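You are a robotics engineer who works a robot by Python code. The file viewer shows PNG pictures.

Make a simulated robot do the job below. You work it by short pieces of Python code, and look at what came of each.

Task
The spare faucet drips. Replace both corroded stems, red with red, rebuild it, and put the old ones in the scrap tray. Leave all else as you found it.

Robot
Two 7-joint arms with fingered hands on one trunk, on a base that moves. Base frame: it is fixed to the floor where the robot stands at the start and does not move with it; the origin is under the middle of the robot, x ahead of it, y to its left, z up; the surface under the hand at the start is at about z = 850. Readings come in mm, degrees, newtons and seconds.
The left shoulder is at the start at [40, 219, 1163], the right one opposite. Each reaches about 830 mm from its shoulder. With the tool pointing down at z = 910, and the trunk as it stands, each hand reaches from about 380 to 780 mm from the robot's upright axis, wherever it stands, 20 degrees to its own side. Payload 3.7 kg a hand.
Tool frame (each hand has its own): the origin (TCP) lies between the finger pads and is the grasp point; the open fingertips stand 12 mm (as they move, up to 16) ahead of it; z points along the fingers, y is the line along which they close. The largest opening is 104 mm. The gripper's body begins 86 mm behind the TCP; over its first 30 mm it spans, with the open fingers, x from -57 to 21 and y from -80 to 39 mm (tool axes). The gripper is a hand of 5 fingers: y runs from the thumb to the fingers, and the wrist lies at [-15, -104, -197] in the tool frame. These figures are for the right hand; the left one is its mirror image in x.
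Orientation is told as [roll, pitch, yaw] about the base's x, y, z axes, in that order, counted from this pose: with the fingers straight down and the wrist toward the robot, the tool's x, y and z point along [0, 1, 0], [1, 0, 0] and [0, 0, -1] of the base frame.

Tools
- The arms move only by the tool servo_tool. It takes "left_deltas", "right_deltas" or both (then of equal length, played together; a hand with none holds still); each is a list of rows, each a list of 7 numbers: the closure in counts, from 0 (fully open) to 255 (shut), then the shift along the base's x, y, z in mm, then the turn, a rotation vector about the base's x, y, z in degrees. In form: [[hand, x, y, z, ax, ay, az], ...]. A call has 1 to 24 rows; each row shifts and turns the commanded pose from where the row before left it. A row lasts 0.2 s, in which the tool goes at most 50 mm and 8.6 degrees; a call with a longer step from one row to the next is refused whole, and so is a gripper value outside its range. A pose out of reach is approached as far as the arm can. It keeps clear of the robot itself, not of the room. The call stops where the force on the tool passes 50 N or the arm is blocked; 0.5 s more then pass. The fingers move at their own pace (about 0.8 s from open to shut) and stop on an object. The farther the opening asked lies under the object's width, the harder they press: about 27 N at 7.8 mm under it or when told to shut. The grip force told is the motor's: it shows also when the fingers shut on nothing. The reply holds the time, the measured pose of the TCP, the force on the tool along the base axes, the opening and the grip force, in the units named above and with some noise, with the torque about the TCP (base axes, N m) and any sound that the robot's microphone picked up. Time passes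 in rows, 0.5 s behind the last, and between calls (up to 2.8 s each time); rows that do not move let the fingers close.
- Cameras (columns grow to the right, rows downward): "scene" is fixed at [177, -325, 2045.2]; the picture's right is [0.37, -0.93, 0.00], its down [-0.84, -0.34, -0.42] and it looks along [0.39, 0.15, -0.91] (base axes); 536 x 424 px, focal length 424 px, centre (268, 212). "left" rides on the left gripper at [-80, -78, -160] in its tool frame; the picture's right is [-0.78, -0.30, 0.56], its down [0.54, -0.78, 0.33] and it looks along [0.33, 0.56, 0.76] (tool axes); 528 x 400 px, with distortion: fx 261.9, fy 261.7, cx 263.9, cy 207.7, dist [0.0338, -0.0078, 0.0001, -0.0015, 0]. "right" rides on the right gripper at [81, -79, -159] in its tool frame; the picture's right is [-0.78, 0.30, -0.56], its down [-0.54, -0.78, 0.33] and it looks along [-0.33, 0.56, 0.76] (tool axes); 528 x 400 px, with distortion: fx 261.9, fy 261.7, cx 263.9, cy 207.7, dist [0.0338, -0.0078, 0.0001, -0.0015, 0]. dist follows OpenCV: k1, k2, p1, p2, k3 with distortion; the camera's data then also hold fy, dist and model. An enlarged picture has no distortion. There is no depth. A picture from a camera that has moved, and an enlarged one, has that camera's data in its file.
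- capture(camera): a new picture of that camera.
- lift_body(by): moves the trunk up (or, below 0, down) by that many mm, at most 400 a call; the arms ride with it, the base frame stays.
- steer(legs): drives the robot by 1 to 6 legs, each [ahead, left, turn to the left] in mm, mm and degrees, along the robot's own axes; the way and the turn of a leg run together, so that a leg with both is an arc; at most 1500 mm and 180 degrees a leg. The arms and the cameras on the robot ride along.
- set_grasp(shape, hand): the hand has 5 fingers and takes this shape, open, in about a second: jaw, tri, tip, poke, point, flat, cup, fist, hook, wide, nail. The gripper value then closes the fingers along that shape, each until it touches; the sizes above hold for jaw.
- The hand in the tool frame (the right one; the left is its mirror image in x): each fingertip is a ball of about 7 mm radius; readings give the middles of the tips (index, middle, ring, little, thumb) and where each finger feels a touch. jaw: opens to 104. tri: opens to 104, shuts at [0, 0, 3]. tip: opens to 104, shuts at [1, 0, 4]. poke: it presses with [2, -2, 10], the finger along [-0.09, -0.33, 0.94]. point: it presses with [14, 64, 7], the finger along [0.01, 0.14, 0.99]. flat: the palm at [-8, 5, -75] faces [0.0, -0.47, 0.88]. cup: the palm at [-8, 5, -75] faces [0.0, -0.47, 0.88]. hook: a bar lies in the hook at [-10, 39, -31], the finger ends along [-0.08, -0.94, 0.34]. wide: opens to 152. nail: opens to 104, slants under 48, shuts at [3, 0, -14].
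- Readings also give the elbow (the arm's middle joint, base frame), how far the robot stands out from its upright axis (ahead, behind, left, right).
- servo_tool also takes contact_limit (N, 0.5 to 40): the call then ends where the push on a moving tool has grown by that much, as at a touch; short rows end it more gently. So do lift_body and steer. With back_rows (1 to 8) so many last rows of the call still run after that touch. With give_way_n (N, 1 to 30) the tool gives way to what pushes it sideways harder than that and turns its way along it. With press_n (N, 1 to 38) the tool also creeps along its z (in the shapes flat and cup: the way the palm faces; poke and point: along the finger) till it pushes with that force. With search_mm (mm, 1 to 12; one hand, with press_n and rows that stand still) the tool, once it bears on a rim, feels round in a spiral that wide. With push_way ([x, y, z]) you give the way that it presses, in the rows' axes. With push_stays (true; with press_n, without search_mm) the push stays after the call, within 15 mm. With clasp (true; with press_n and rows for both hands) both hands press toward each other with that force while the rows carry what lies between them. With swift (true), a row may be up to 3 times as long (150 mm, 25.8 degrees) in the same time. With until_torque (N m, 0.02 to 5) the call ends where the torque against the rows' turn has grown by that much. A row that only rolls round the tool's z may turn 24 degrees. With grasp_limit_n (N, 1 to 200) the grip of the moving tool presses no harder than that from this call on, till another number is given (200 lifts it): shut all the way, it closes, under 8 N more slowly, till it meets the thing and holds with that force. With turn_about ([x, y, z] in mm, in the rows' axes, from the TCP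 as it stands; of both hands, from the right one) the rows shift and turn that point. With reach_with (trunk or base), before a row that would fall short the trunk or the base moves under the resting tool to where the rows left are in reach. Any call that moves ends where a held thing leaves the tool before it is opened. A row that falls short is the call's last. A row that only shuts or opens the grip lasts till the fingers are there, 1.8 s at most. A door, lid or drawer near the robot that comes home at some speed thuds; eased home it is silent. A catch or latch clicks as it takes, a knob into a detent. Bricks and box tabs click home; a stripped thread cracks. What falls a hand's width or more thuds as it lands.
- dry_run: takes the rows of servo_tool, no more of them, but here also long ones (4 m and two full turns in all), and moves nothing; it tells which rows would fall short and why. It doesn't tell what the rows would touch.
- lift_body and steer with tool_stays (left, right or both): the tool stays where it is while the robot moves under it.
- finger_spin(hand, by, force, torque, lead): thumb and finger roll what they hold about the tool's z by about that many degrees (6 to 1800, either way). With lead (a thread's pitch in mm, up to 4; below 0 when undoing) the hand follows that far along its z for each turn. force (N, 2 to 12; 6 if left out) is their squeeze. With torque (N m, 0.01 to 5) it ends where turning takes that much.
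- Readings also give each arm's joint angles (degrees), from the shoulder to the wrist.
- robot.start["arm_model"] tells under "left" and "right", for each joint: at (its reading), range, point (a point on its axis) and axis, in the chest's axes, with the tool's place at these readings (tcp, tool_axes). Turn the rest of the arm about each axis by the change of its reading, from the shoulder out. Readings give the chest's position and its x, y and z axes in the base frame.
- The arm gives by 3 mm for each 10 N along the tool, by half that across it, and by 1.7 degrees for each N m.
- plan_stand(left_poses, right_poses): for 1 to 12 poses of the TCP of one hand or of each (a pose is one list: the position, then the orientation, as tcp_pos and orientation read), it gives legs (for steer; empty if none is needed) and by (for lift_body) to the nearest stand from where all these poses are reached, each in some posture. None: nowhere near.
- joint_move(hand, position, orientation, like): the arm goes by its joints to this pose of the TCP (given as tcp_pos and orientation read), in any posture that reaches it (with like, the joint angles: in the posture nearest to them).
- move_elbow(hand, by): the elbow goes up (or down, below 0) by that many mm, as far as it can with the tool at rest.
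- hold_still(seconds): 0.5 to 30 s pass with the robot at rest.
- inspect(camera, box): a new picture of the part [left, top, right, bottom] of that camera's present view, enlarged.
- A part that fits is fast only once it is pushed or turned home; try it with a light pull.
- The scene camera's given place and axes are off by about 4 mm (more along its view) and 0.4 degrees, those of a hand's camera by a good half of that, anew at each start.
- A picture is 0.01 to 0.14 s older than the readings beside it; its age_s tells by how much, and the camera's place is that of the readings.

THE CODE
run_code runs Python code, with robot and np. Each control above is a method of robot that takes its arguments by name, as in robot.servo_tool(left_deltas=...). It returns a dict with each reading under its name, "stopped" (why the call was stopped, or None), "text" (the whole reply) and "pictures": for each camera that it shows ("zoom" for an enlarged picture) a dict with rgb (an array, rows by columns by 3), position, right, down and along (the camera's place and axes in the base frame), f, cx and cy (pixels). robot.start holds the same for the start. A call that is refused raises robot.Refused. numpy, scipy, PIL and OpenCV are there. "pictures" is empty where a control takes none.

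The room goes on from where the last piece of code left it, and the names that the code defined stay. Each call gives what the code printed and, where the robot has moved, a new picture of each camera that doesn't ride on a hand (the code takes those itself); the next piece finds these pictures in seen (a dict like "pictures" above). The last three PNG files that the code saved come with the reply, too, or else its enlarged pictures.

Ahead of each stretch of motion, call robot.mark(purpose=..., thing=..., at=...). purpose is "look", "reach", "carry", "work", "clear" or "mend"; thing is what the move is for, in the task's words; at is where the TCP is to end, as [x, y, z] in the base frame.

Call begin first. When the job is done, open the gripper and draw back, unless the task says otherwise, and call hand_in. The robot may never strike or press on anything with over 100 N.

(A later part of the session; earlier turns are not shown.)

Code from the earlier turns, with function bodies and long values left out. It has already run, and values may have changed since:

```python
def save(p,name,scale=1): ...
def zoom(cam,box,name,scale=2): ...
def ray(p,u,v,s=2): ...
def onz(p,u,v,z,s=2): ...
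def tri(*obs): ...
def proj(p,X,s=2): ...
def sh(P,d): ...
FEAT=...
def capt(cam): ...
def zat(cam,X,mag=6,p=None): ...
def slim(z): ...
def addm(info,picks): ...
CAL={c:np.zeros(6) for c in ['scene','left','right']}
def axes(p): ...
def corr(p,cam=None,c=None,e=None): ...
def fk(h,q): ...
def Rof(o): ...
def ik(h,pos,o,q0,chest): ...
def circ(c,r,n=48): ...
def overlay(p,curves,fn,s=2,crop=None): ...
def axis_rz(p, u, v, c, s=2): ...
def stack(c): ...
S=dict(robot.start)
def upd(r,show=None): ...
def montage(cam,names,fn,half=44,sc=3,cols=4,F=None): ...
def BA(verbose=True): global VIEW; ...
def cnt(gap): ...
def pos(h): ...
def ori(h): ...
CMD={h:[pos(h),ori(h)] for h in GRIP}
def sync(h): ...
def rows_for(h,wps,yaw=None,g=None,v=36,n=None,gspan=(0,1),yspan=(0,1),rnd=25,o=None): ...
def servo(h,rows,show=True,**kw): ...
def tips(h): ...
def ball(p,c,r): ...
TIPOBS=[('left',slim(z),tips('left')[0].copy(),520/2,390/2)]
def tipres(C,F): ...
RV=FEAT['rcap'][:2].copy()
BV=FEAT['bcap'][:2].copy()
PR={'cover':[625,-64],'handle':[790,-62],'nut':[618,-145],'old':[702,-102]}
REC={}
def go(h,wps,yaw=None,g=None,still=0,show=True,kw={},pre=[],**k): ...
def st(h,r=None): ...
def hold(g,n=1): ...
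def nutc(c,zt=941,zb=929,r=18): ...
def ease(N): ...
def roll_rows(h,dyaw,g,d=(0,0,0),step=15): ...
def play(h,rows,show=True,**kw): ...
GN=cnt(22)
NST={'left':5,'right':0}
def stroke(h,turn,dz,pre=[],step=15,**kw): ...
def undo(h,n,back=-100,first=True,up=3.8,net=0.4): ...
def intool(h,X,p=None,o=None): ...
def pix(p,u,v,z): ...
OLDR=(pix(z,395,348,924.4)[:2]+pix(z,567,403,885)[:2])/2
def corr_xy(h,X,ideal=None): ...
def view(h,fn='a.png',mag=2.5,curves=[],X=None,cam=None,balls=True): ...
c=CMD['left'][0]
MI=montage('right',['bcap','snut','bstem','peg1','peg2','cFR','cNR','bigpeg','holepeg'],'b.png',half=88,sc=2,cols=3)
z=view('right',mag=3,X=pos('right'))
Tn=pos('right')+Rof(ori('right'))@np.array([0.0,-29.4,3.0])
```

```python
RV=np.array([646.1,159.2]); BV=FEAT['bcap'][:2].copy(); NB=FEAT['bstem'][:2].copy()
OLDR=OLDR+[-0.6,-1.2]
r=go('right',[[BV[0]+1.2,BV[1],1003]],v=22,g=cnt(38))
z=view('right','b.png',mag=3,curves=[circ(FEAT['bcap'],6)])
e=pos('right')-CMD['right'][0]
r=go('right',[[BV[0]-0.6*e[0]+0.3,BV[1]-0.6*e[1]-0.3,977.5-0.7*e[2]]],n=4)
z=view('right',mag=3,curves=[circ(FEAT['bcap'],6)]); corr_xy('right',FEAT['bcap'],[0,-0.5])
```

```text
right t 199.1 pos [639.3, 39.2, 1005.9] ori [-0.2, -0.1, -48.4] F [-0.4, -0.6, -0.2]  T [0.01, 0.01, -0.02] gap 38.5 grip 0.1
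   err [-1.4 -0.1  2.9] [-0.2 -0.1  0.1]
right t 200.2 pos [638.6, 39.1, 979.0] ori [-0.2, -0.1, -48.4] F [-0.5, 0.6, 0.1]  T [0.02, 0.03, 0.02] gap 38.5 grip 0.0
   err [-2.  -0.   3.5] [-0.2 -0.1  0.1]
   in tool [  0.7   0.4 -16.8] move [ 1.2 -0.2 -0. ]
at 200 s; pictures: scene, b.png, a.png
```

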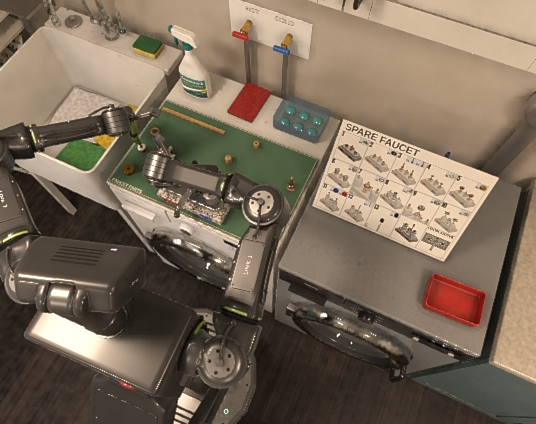

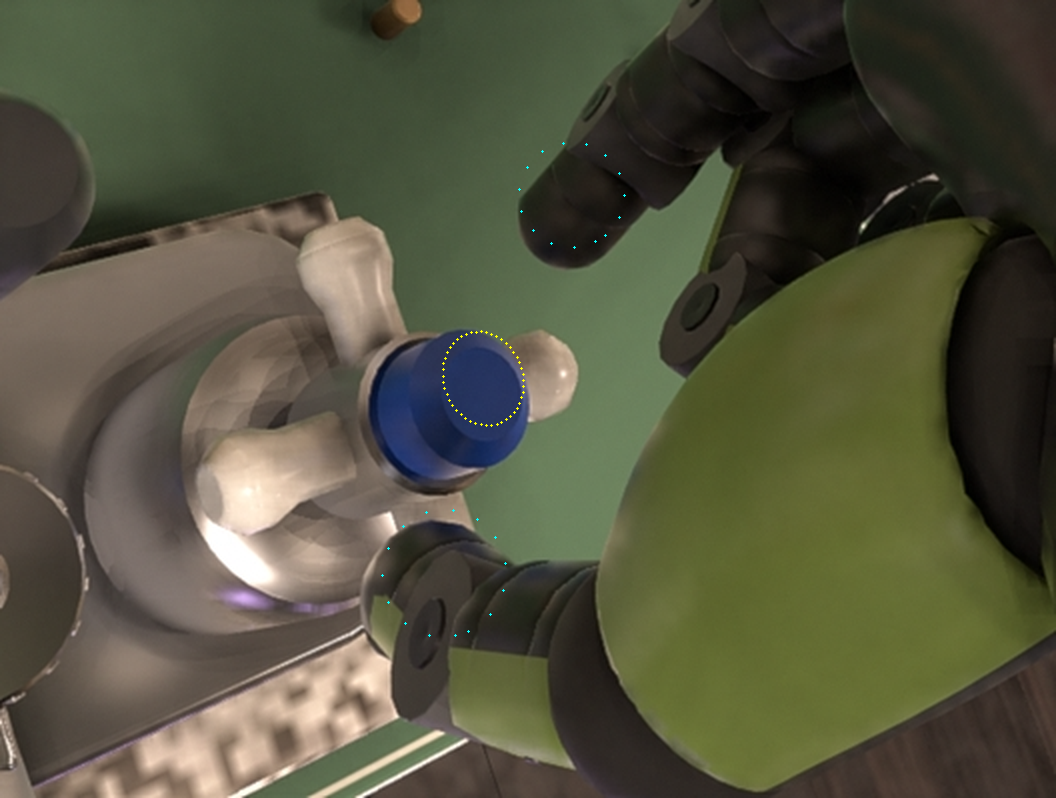

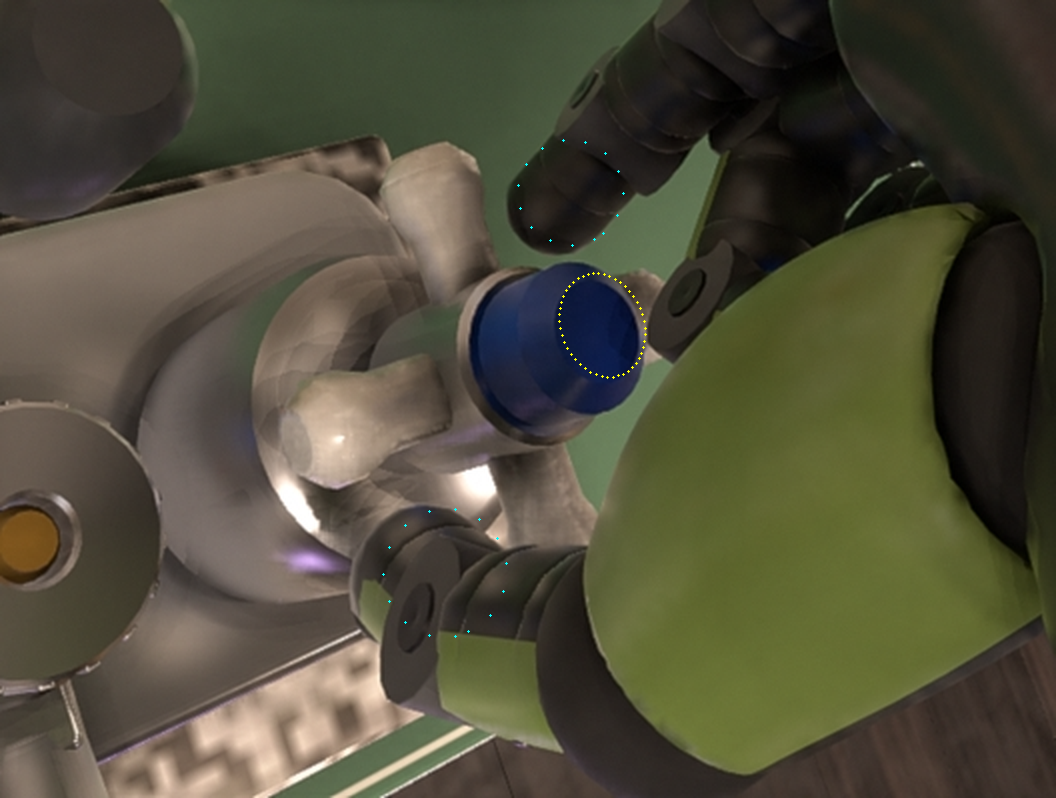

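```python
CMD['right'][0]+=[-1.8,0,3.1]
r=play('right',[[cnt(28),0.6,0,-0.8,0,0,0]]+hold(cnt(8),2),grasp_limit_n=18)
REC['R_handle_on']=dict(cmd=CMD['right'][0].copy(),meas=pos('right'),pic=view('right','b.png',mag=3))
robot.mark(purpose='work',thing='blue handle (pull off)',at=[*BV,1010])
r=go('right',[CMD['right'][0]+[0,0,30]],n=7,kw=dict(contact_limit=22))
z=view('right',mag=3)
```

```text
right t 201.7 pos [640.5, 38.6, 978.5] ori [-0.2, -0.1, -48.4] F [0.1, -0.1, 0.6] ('mean', [0.31, -0.48, -0.14]) T [-0.02, -0.01, 0.02] gap 15.4 grip 9.9
   | right_touch: [[1.4, 10.6, 4.0], -, -, -, [-0.7, -10.9, 3.3]]
right t 203.7 pos [639.1, 39.4, 1005.3] ori [-0.2, -0.1, -48.4] F [-0.2, -0.3, 0.0]  T [0.02, -0.02, -0.03] gap 17.1 grip 8.4
   | right_touch: [[-0.2, 11.4, 4.6], -, -, -, [-0.4, -11.2, 3.4]]
   err [-0.3  0.3 -2.5] [-0.2 -0.1  0.1]
at 204 s; pictures: scene, b.png, a.png
```

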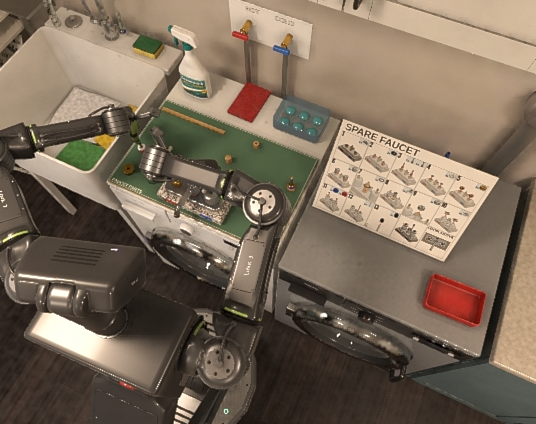

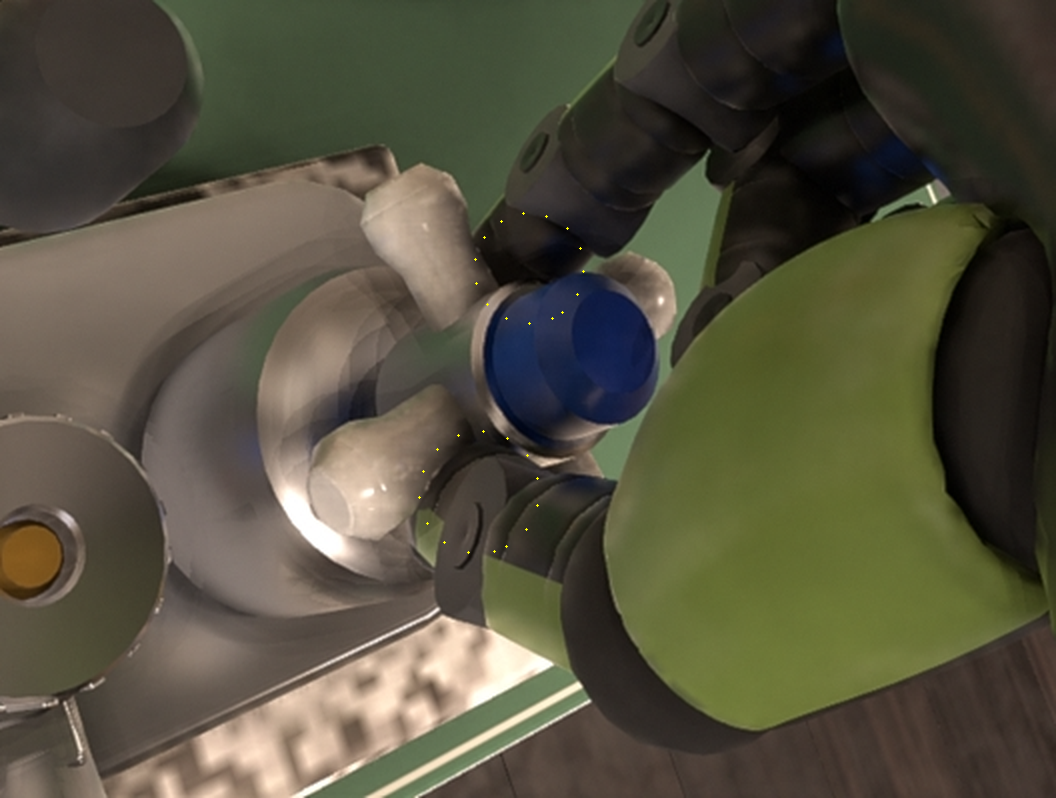

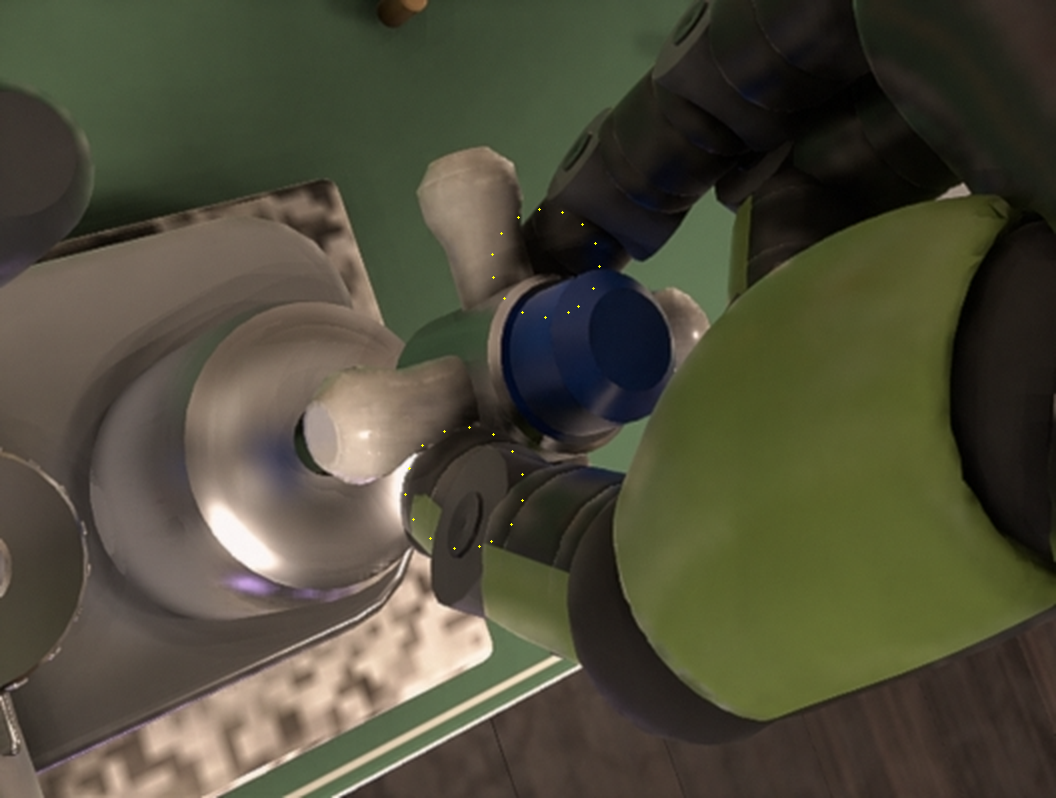

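```python
x,y=PR['handle']; c=CMD['right'][0]
robot.mark(purpose='carry',thing='blue handle',at=[x,y,881])
r=go('right',[c+[4,-4,10],[x,y,1005],[x,y,890]],rnd=45)
r=go('right',[[x,y,872]],n=9,kw=dict(contact_limit=3))
REC['R_handle_park']=dict(cmd=CMD['right'][0].copy(),meas=pos('right'))
if r['stopped']:
    robot.mark(purpose='clear',thing='blue handle',at=[x,y,930])
    play('right',hold(cnt(38)),show=False)
    REC['R_handle_park']['pic']=view('right','b.png',mag=3)
    robot.mark(purpose='reach',thing='cover of the blue valve',at=[*BV,940])
    r=go('right',[[x,y,1010],[*BV,1025],[*BV,990]],g=cnt(62),gspan=(0.25,0.8),rnd=50)
    z=view('right',mag=3,X=[*BV,960],curves=[circ([*BV,947.5],20.7),circ([*BV,976.5],3)])
```

```text
right t 206.0 pos [794.0, -61.3, 887.8] ori [-0.2, -0.1, -48.4] F [0.4, -1.1, -0.4]  T [-0.03, 0.0, 0.02] gap 15.6 grip 7.8
   | right_touch: [[0.3, 9.8, 3.7], -, -, -, [1.6, -12.1, 3.2]]
   err [ 4.   0.7 -2.2] [-0.2 -0.1  0.1]
right t 207.9 pos [790.9, -62.0, 879.2] ori [-0.2, -0.1, -48.4] F [0.7, -0.1, 0.4]  T [0.01, -0.06, 0.0] gap 16.4 grip 10.4
   | right_touch: [[0.3, 10.2, 3.8], -, -, -, [-1.2, -11.5, 2.4]]
   | stopped in row 7 (right hand): the force on the tool changed by as much as was asked; the commanded pose now lies on the row's line, as far along as the tool got
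right t 211.9 pos [637.6, 38.9, 990.3] ori [-0.1, -0.1, -48.4] F [1.1, 0.6, -0.2]  T [-0.01, 0.01, -0.01] gap 61.8 grip 0.0
   err [-1.9 -0.4  0.3] [-0.1 -0.1  0.1]
at 212 s; pictures: scene, b.png, a.png
```

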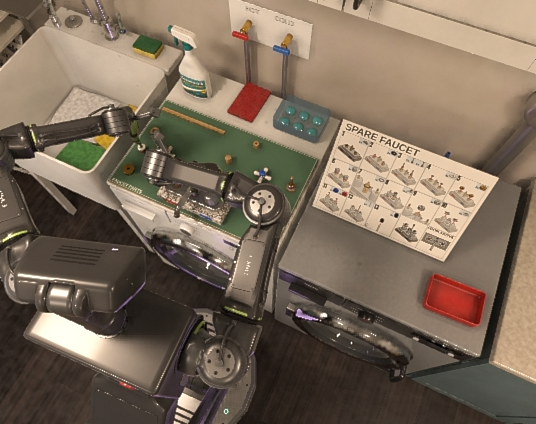

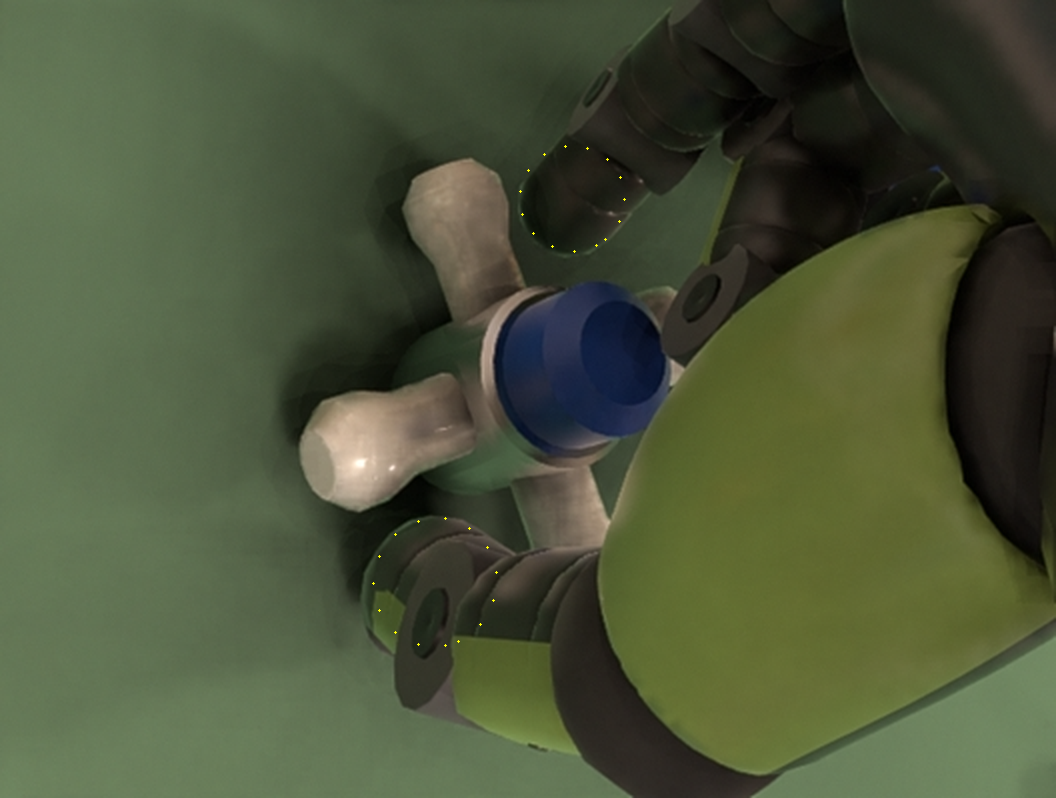

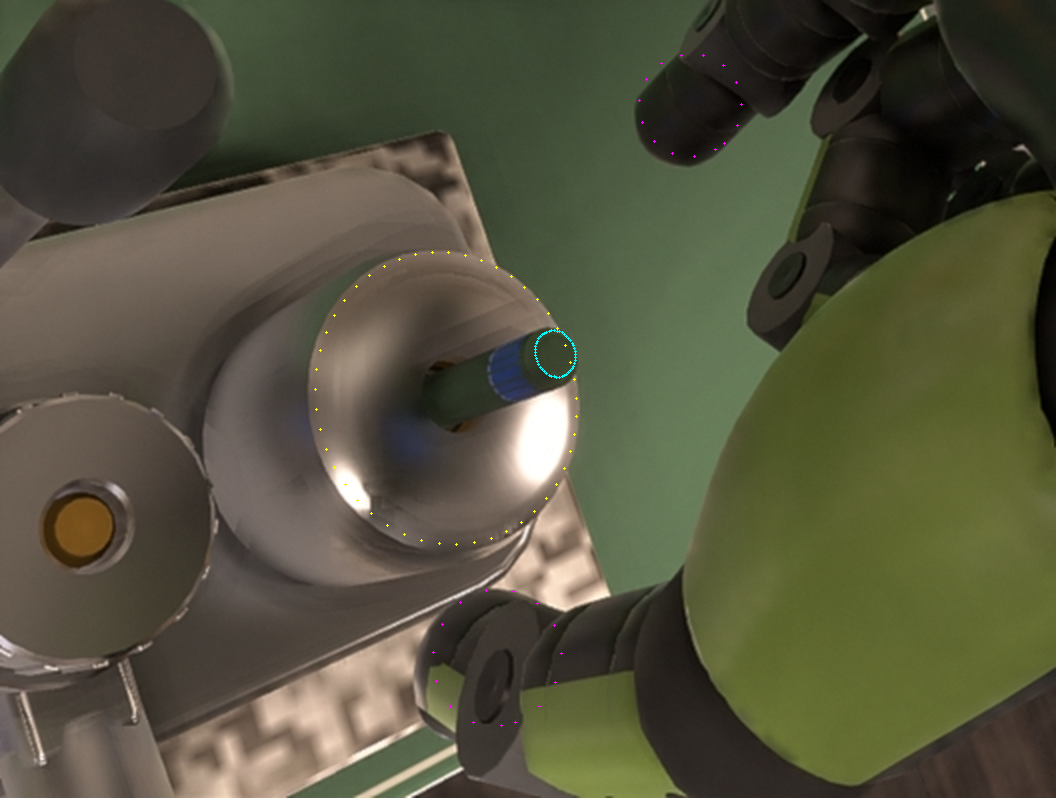

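```python
r=go('right',[[BV[0]+.4,BV[1]-.3,940.5]],g=cnt(54),v=20)
e=pos('right')[:2]-(BV+[.3,-.3]); print(e)
r=play('right',[[cnt(44),*(-0.5*e),0,0,0,0]]+hold(cnt(30),2),grasp_limit_n=10)
REC['R_cover_on']=dict(cmd=CMD['right'][0].copy(),meas=pos('right'),pic=view('right','b.png',mag=3))
x,y=PR['cover']; c=CMD['right'][0]
robot.mark(purpose='carry',thing='cover of the blue valve',at=[x,y,891])
r=go('right',[c+[0,0,12]],n=4,kw=dict(contact_limit=10))
if not r['stopped']:
    f=np.array(S['right_force']); d=np.clip(f[:2]*0.3,-1,1)
    r=go('right',[c+[d[0],d[1],80]],v=20)
    z=view('right',mag=2.5)
```

```text
right t 213.1 pos [638.1, 39.1, 942.3] ori [-0.2, -0.1, -48.4] F [0.3, -0.3, -0.3]  T [0.02, -0.02, 0.02] gap 53.8 grip 0.1
   | right_touch: [-, [-2.1, 2.1, -30.3], -, -, -]
   err [-1.8  0.1  1.8] [-0.2 -0.1  0.1]
[-1.7  0.1]
right t 214.8 pos [639.2, 38.9, 941.4] ori [-0.1, -0.1, -48.4] F [-0.6, -1.1, -0.7] ('mean', [-0.9, -1.91, -0.02]) T [0.08, -0.04, -0.01] gap 40.3 grip 9.9
   | right_touch: [[0.3, 21.6, 4.1], [-2.4, 0.5, -35.6], -, -, [-0.9, -23.0, 3.1]]
right t 216.0 pos [641.1, 38.6, 952.5] ori [-0.2, -0.1, -48.4] F [-0.8, -1.8, -1.3]  T [0.02, 0.01, 0.02] gap 39.9 grip 9.6
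   | right_touch: [[-0.2, 21.3, 4.1], -, -, -, [-0.5, -23.5, 2.6]]
   err [ 0.4 -0.4  0. ] [-0.2 -0.1  0.1]
right t 217.5 pos [641.2, 39.0, 1019.4] ori [-0.2, -0.1, -48.4] F [0.0, 0.1, -0.6]  T [-0.01, -0.03, -0.02] gap 40.2 grip 10.4
   | right_touch: [[0.0, 22.4, 3.1], -, -, -, [-0.3, -22.7, 2.5]]
   err [ 0.7  0.6 -1.1] [-0.2 -0.1  0.1]
at 217 s; pictures: scene, b.png, a.png
```

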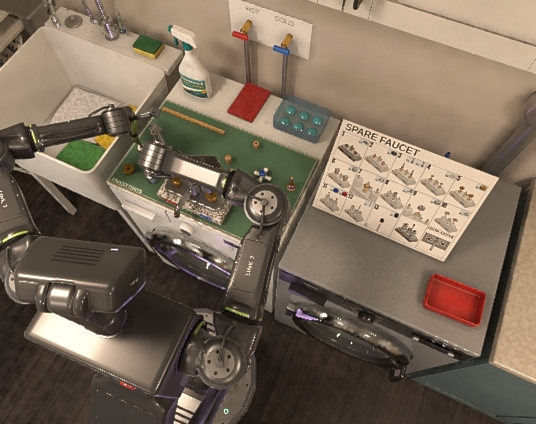

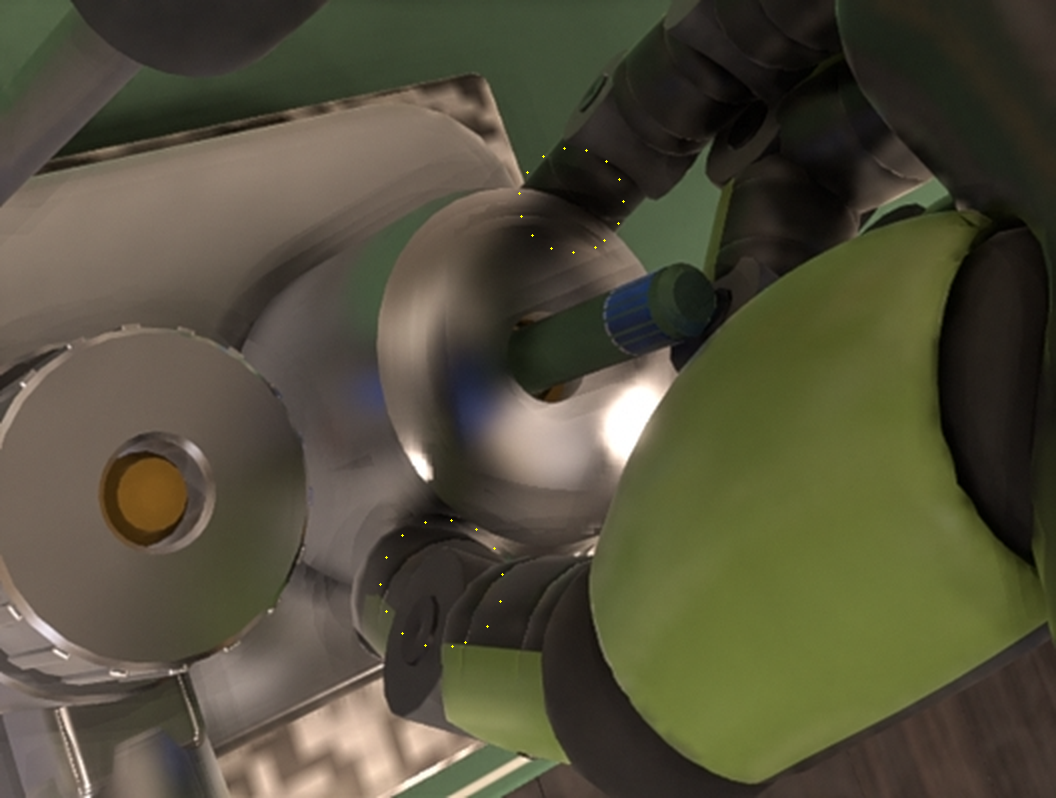

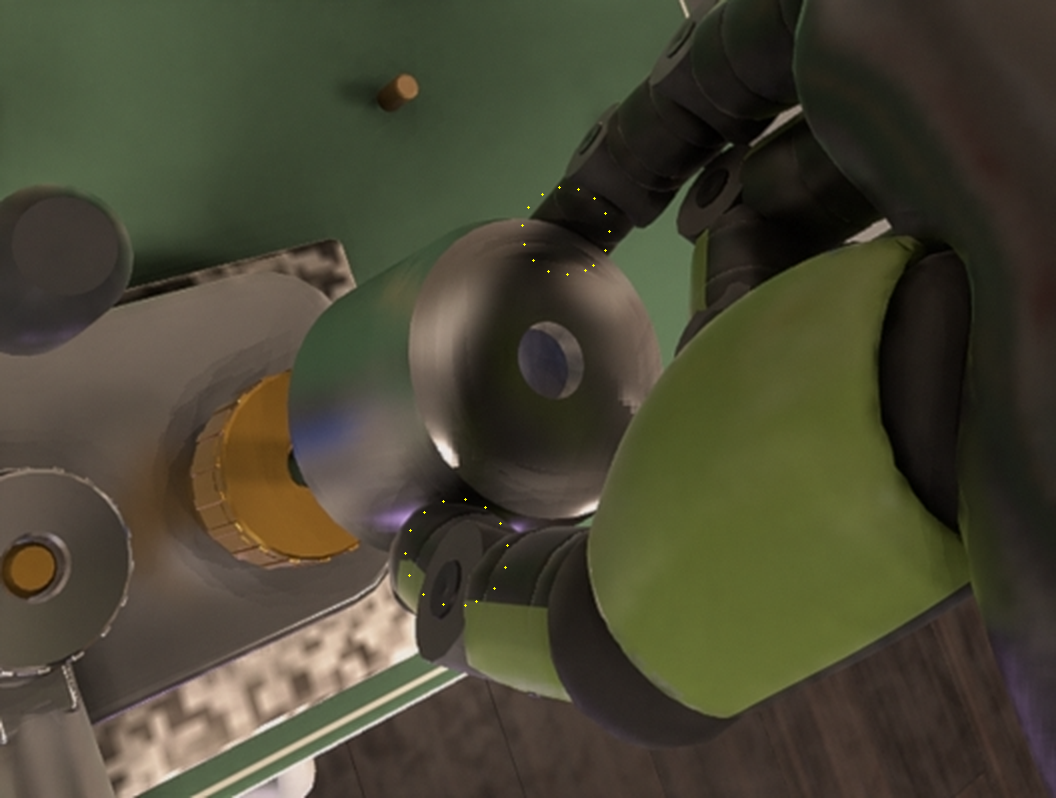

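```python
r=go('right',[[x+2,y+4,1024],[x,y,900]],rnd=50)
r=go('right',[[x,y,882]],n=9,kw=dict(contact_limit=3))
REC['R_cover_park']=dict(cmd=CMD['right'][0].copy(),meas=pos('right'))
if r['stopped']:
    robot.mark(purpose='clear',thing='cover of the blue valve',at=[x,y,930])
    play('right',hold(cnt(57)),show=False)
    REC['R_cover_park']['pic']=view('right','b.png',mag=3)
    c=CMD['right'][0]
    print(robot.dry_run(right_deltas=[[100,0,0,110,0,0,0],[100,*(BV-c[:2]),0,0,0,-20],[100,0,0,940-110-c[2],0,0,0],[100,0,0,0,0,0,98]])['text'])
    zl=zat('right',[*BV,940],2.5); overlay(zl,nutc(BV,942,928,17.3),'a.png')
```

```text
right t 219.5 pos [626.7, -64.9, 900.1] ori [-0.2, -0.1, -48.4] F [0.1, 0.3, -0.2]  T [0.01, -0.01, 0.0] gap 40.2 grip 9.6
   | right_touch: [[0.5, 22.4, 4.7], -, -, -, [-1.3, -22.7, 1.9]]
   err [ 1.7 -0.9  0.1] [-0.2 -0.1  0.1]
right t 221.2 pos [625.8, -64.1, 893.3] ori [-0.2, -0.1, -48.4] F [0.9, 0.3, -0.6]  T [-0.02, -0.04, -0.05] gap 40.4 grip 9.8
   | right_touch: [[-0.1, 21.2, 3.8], -, -, -, [-0.5, -23.3, 1.7]]
   | stopped in row 6 (right hand): the force on the tool changed by as much as was asked; the commanded pose now lies on the row's line, as far along as the tool got
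every row is in reach
right fingertips at the last pose, as now bent (base frame): [[671.0, 56.0, 936.0], [641.0, 29.0, 986.0], [647.0, 14.0, 996.0], [652.0, 3.0, 1002.0], [608.0, 21.0, 936.0]]
at 223 s; pictures: scene, b.png, a.png
```

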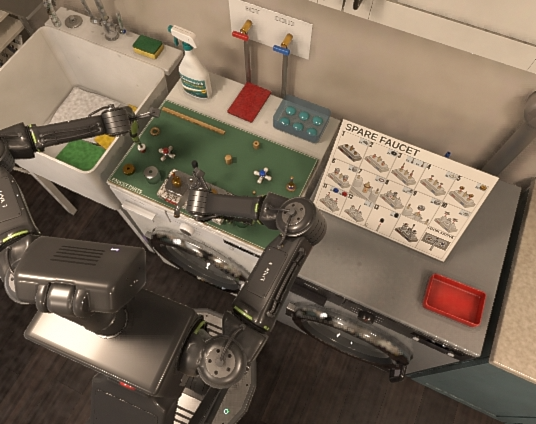

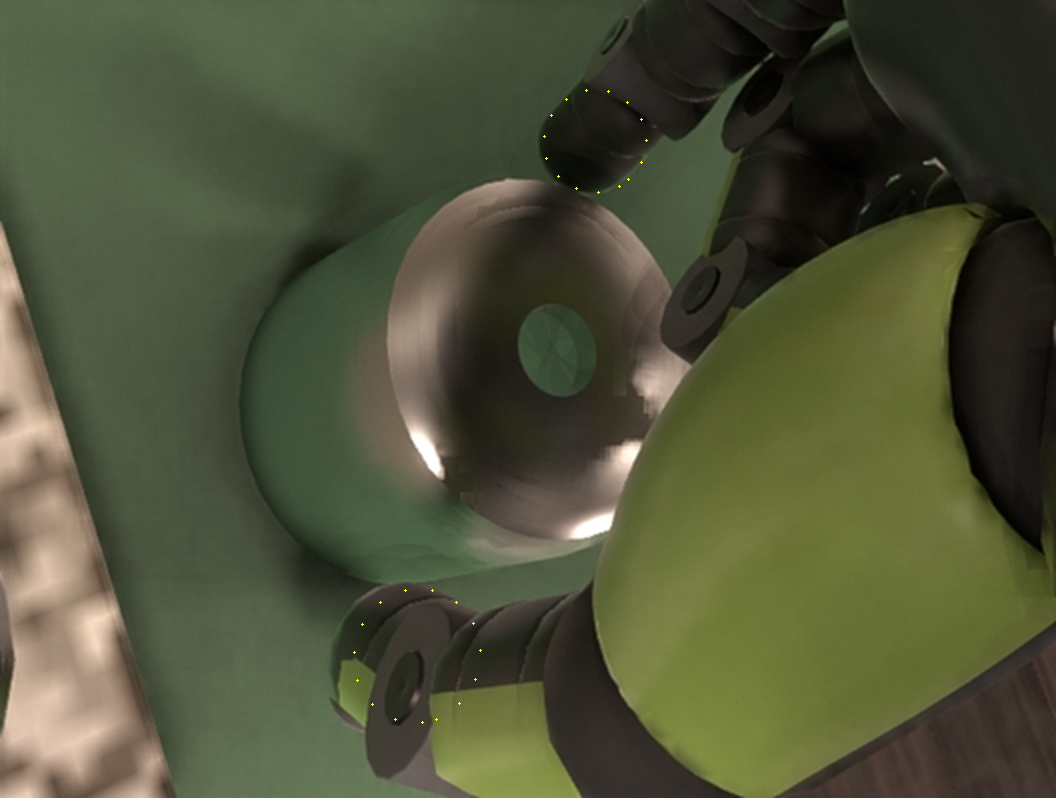

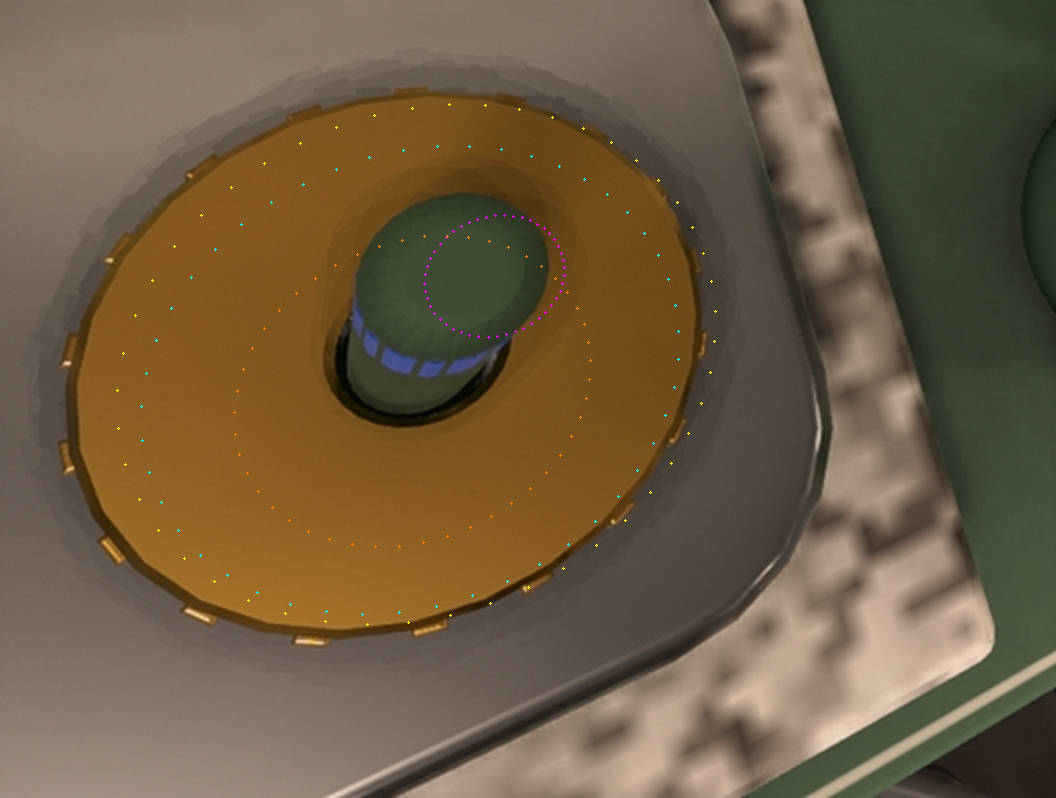

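```python
robot.mark(purpose='reach',thing='nut of the blue valve',at=[*BV,940.5])
r=go('right',[[x,y,1005],[BV[0],BV[1],1012],[BV[0],BV[1],960]],yaw=-68,g=cnt(46),gspan=(0.3,0.9),yspan=(0.2,0.8),rnd=35)
r=go('right',[[BV[0]+.3,BV[1],940.0]],n=4)
e=pos('right')-np.r_[BV+[.1,-.3],940.5]; print(e)
r=play('right',[[cnt(38),*(-0.5*e),0,0,0],[GN,0,0,0,0,0,0]],grasp_limit_n=15)
z=view('right','b.png',mag=3,curves=nutc(BV,942,928,17.3)[:1])
robot.mark(purpose='work',thing='nut of the blue valve (undo)',at=[*BV,945])
r,f=stroke('right',98,0.4,step=12)
z=view('right',mag=3,curves=nutc(BV,942,928,17.3)[:1])
```

```text
right t 224.8 pos [640.3, 40.2, 959.7] ori [0.2, 0.0, -68.1] F [-0.9, -0.6, 0.0]  T [0.0, 0.0, -0.02] gap 45.9 grip 0.1
   err [ 0.8  0.9 -0.3] [ 0.2  0.  -0.1]
right t 226.1 pos [640.2, 38.1, 940.3] ori [0.3, 0.0, -68.1] F [-1.4, -1.1, 1.6]  T [0.02, -0.06, -0.01] gap 45.9 grip 0.1
   | right_touch: [-, [-3.4, -0.9, -37.4], -, -, -]
   err [ 0.4 -1.2  0.3] [ 0.3  0.  -0.1]
[ 0.6 -0.9 -0.2]
right t 227.3 pos [638.2, 40.2, 939.5] ori [0.3, -0.1, -68.2] F [-0.1, -2.3, 0.5]  T [0.11, -0.09, -0.01] gap 33.0 grip 10.6
   | right_touch: [[0.4, 18.7, 3.9], [-2.7, 1.5, -34.4], -, -, [-0.3, -17.3, 3.2]]
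1 [639.4, 39.3, 940.4] 30.0 [0.65, -0.62, -0.72] [-0.01, -0.01, -0.02] 33.3 [[1.2, 18.3, 4.1], None, None, None, [-0.8, -17.7, 2.0]] []
at 230 s; pictures: scene, b.png, a.png
```

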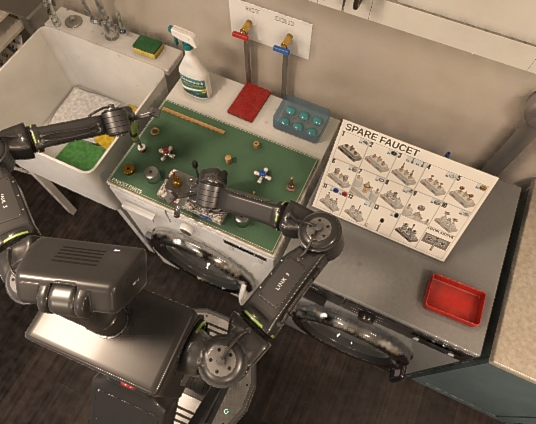

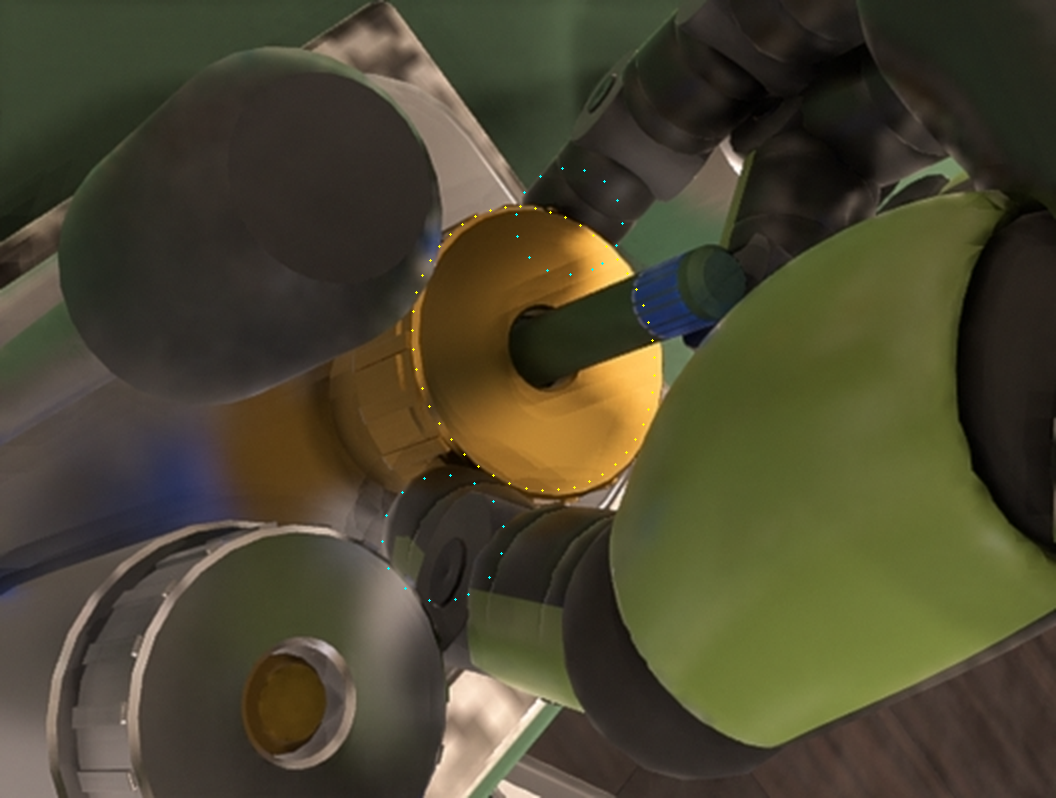

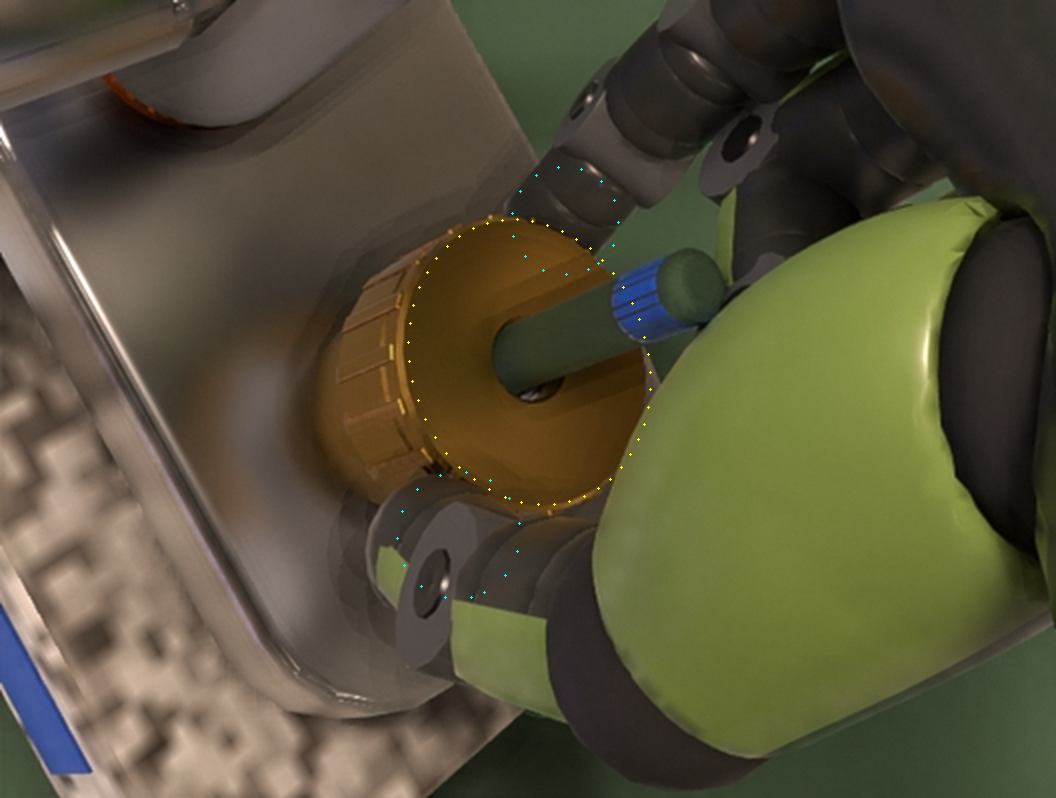

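```python
def strokes(h,n,turn,net):
    for i in range(n):
        r,f=stroke(h,turn,net,pre=[]) if False else (None,None)
        r=play(h,hold(cnt(43))+roll_rows(h,-turn,cnt(43),step=20)+hold(GN)+roll_rows(h,turn,GN,d=(0,0,net),step=16),show=False,grasp_limit_n=12); NST[h]+=1
        print(NST[h],S[h+'_tcp_pos'],S[h+'_orientation'][2],S[h+'_force'],S[h+'_torque'][2],S[h+'_finger_gap'],r.get(h+'_touch'))
        if r['stopped']: return False
    return True
strokes('right',8,98,0.25)
z=view('right',mag=3,curves=nutc(BV,945,928,17.3)[:1])
```

```text
2 [639.2, 39.5, 940.1] 30.3 [1.6, 0.4, -2.7] -0.06 29.8 [[1.5, 17.8, 3.9], None, None, None, [0.3, -17.0, 3.1]]
3 [640.3, 38.1, 940.1] 30.1 [1.0, -1.0, 1.5] -0.03 30.7 [[-1.7, 17.7, 3.0], None, None, None, [0.9, -17.6, 3.0]]
4 [640.1, 40.1, 939.3] 30.0 [1.8, -1.1, 0.1] -0.05 31.8 [[0.1, 18.3, 4.6], None, None, None, [-0.1, -17.6, 1.8]]
5 [638.9, 39.8, 939.0] 30.3 [0.4, -0.6, 0.6] -0.05 32.1 [[-0.9, 18.7, 4.4], [-1.6, 0.5, -37.2], None, None, [0.2, -18.5, 2.8]]
6 [640.7, 39.1, 940.2] 30.4 [2.8, 0.1, 0.4] 0.01 30.1 [[0.4, 16.7, 4.2], None, None, None, [-1.0, -18.0, 2.7]]
7 [641.0, 38.9, 940.7] 30.3 [-0.8, -0.7, 0.1] -0.01 30.1 [[0.0, 17.7, 2.9], None, None, None, [0.4, -17.9, 3.3]]
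8 [640.8, 38.8, 940.0] 30.1 [-0.1, -2.7, 0.7] 0.0 29.2 [[-0.5, 18.2, 4.5], None, None, None, [0.7, -17.0, 2.7]]
9 [640.6, 38.9, 940.1] 30.5 [3.0, -1.5, 1.6] -0.03 31.6 [[0.0, 18.3, 3.3], None, None, None, [1.8, -16.6, 2.0]]
at 274 s; pictures: scene, a.png
```

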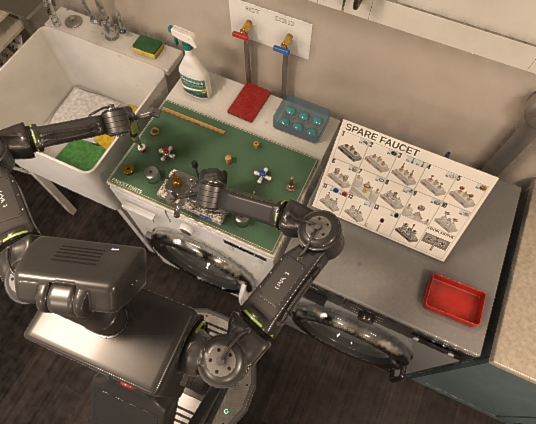

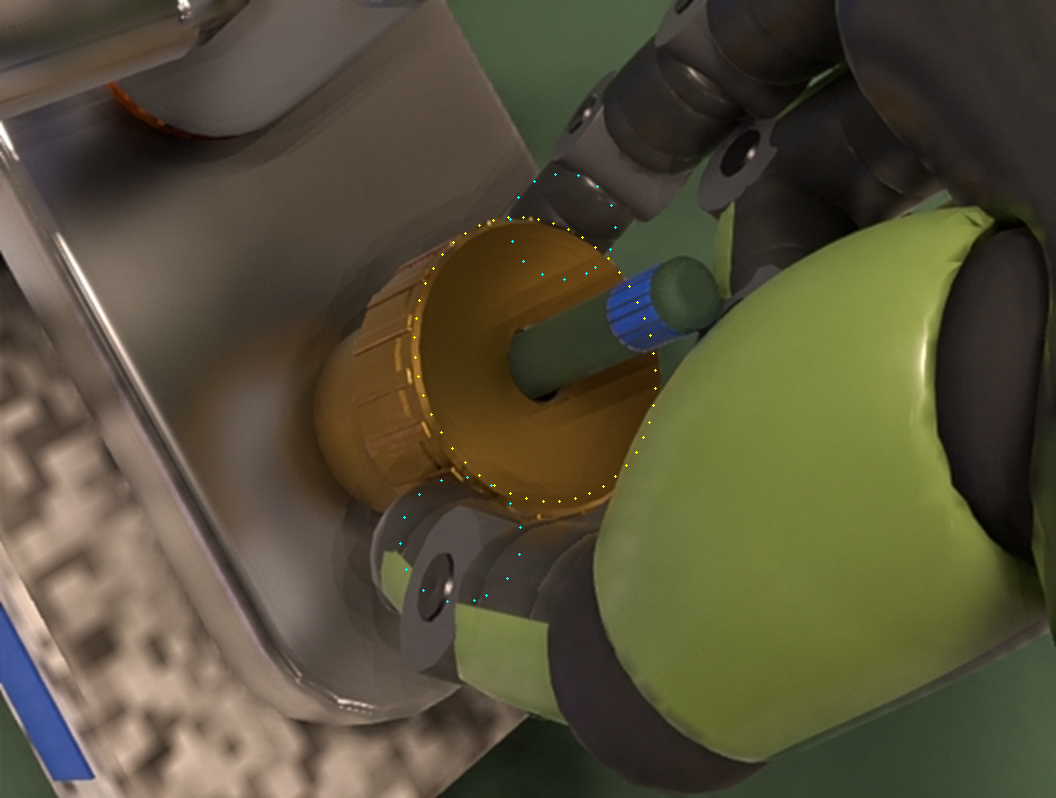

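```python
r=play('right',hold(cnt(43))+roll_rows('right',-98,cnt(43),d=(-0.3,0,0.5),step=20)+hold(GN),show=False)
print(undo('right',4,back=-98,first=False,up=4.0,net=0.3))
z=view('right',mag=3,curves=nutc(BV,949,928,17.3)[:1])
```

```text
10 [639.2, 38.7, 943.4] 30.4 [1.93, -1.64, -4.66] [0.0, 0.02, 0.01] 29.8 [[0.3, 18.9, 4.9], None, None, None, [1.6, -17.1, 3.1]] []
    rose 1.2
11 [640.2, 39.2, 940.9] 30.4 [1.61, -1.13, -6.87] [-0.02, -0.03, -0.02] 30.8 [[0.4, 17.5, 4.1], None, None, None, [-0.9, -17.0, 2.0]] []
    rose 1.7
12 [639.4, 37.6, 945.1] 30.5 [-0.24, -0.22, -0.62] [0.03, -0.02, 0.0] 30.7 [[-0.1, 17.0, 4.0], None, None, None, [0.3, -18.1, 3.1]] []
    rose 4.3
True
at 293 s; pictures: scene, a.png
```

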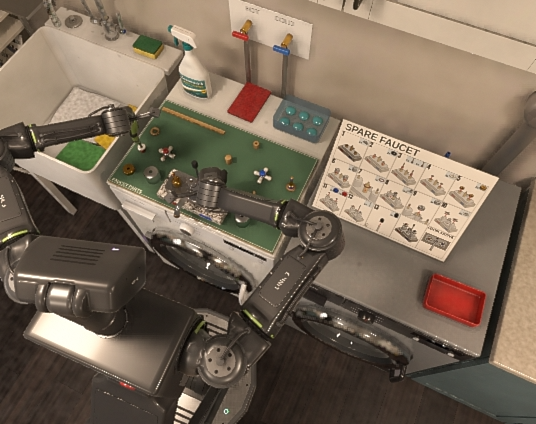

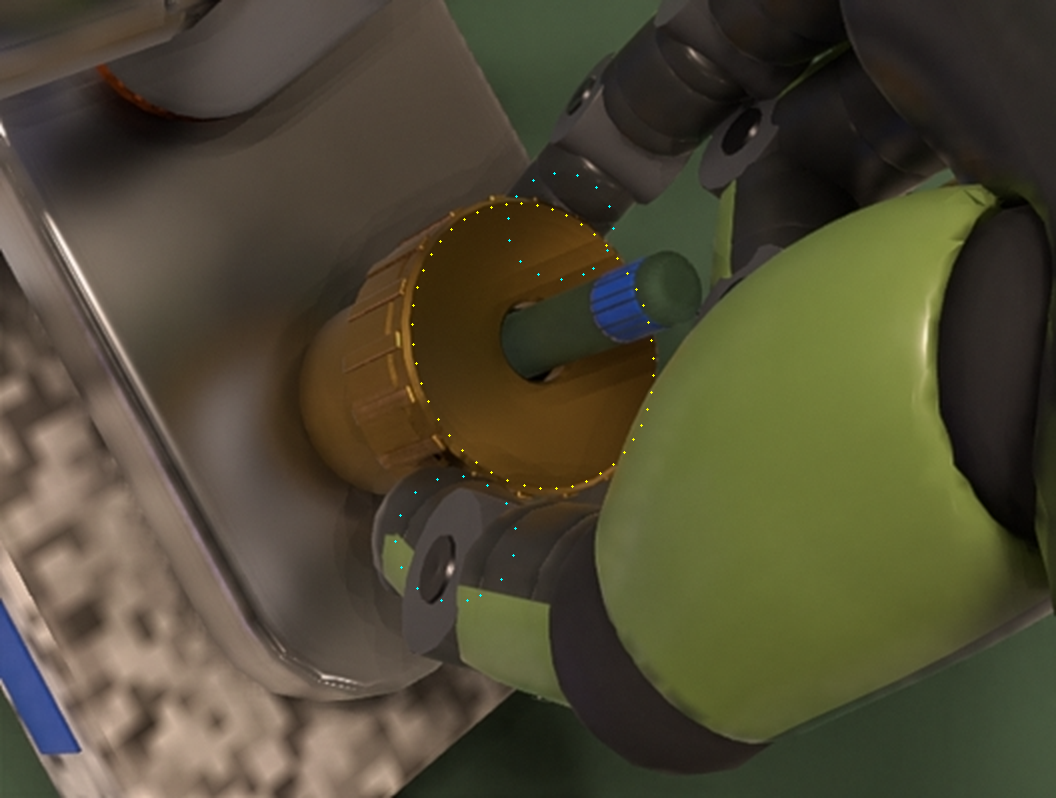

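```python
REC['R_nut_on']=dict(cmd=CMD['right'][0].copy(),meas=pos('right'),pic=z)
x,y=PR['nut']; robot.mark(purpose='carry',thing='nut of the blue valve',at=[x,y,873])
r=go('right',[CMD['right'][0]+[0,0,20]],n=5,kw=dict(contact_limit=7))
if not r['stopped']:
    c=CMD['right'][0]
    r=go('right',[[c[0],c[1],1015],[x,y,990],[x,y,881]],yaw=0,yspan=(0.1,0.8),rnd=28)
    r=go('right',[[x,y,864]],n=9,kw=dict(contact_limit=3))
    z=view('right','b.png',mag=3)
    zs=zat('scene',[*BV,940],9); overlay(zs,[circ([*BV,976.5],3),circ([*BV,938],13)],'a.png')
```

```text
right t 295.1 pos [638.4, 38.1, 964.4] ori [0.1, -0.2, 30.5] F [0.4, 0.4, 0.0]  T [-0.02, 0.02, 0.02] gap 30.7 grip 12.4
   | right_touch: [[-0.2, 17.3, 3.3], -, -, -, [0.5, -18.3, 2.5]]
   err [-0.8 -1.7 -3.2] [ 0.1 -0.2  0.5]
right t 297.7 pos [618.0, -146.8, 878.1] ori [0.1, 0.1, 0.6] F [-0.2, 0.2, 0.4]  T [0.0, 0.05, 0.03] gap 30.7 grip 11.7
   | right_touch: [[0.6, 17.3, 4.0], -, -, -, [-0.5, -18.5, 3.0]]
   err [ 0.  -1.8 -2.9] [0.1 0.1 0.6]
right t 299.1 pos [619.2, -145.5, 874.0] ori [0.1, 0.1, 0.6] F [0.1, 0.2, 0.0]  T [0.01, -0.02, -0.04] gap 31.5 grip 12.4
   | right_touch: [[-1.0, 17.5, 3.7], -, -, -, [-1.8, -17.9, 1.6]]
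   | stopped in row 5 (right hand): the force on the tool changed by as much as was asked; the commanded pose now lies on the row's line, as far along as the tool got
at 299 s; pictures: scene, b.png, a.png
```

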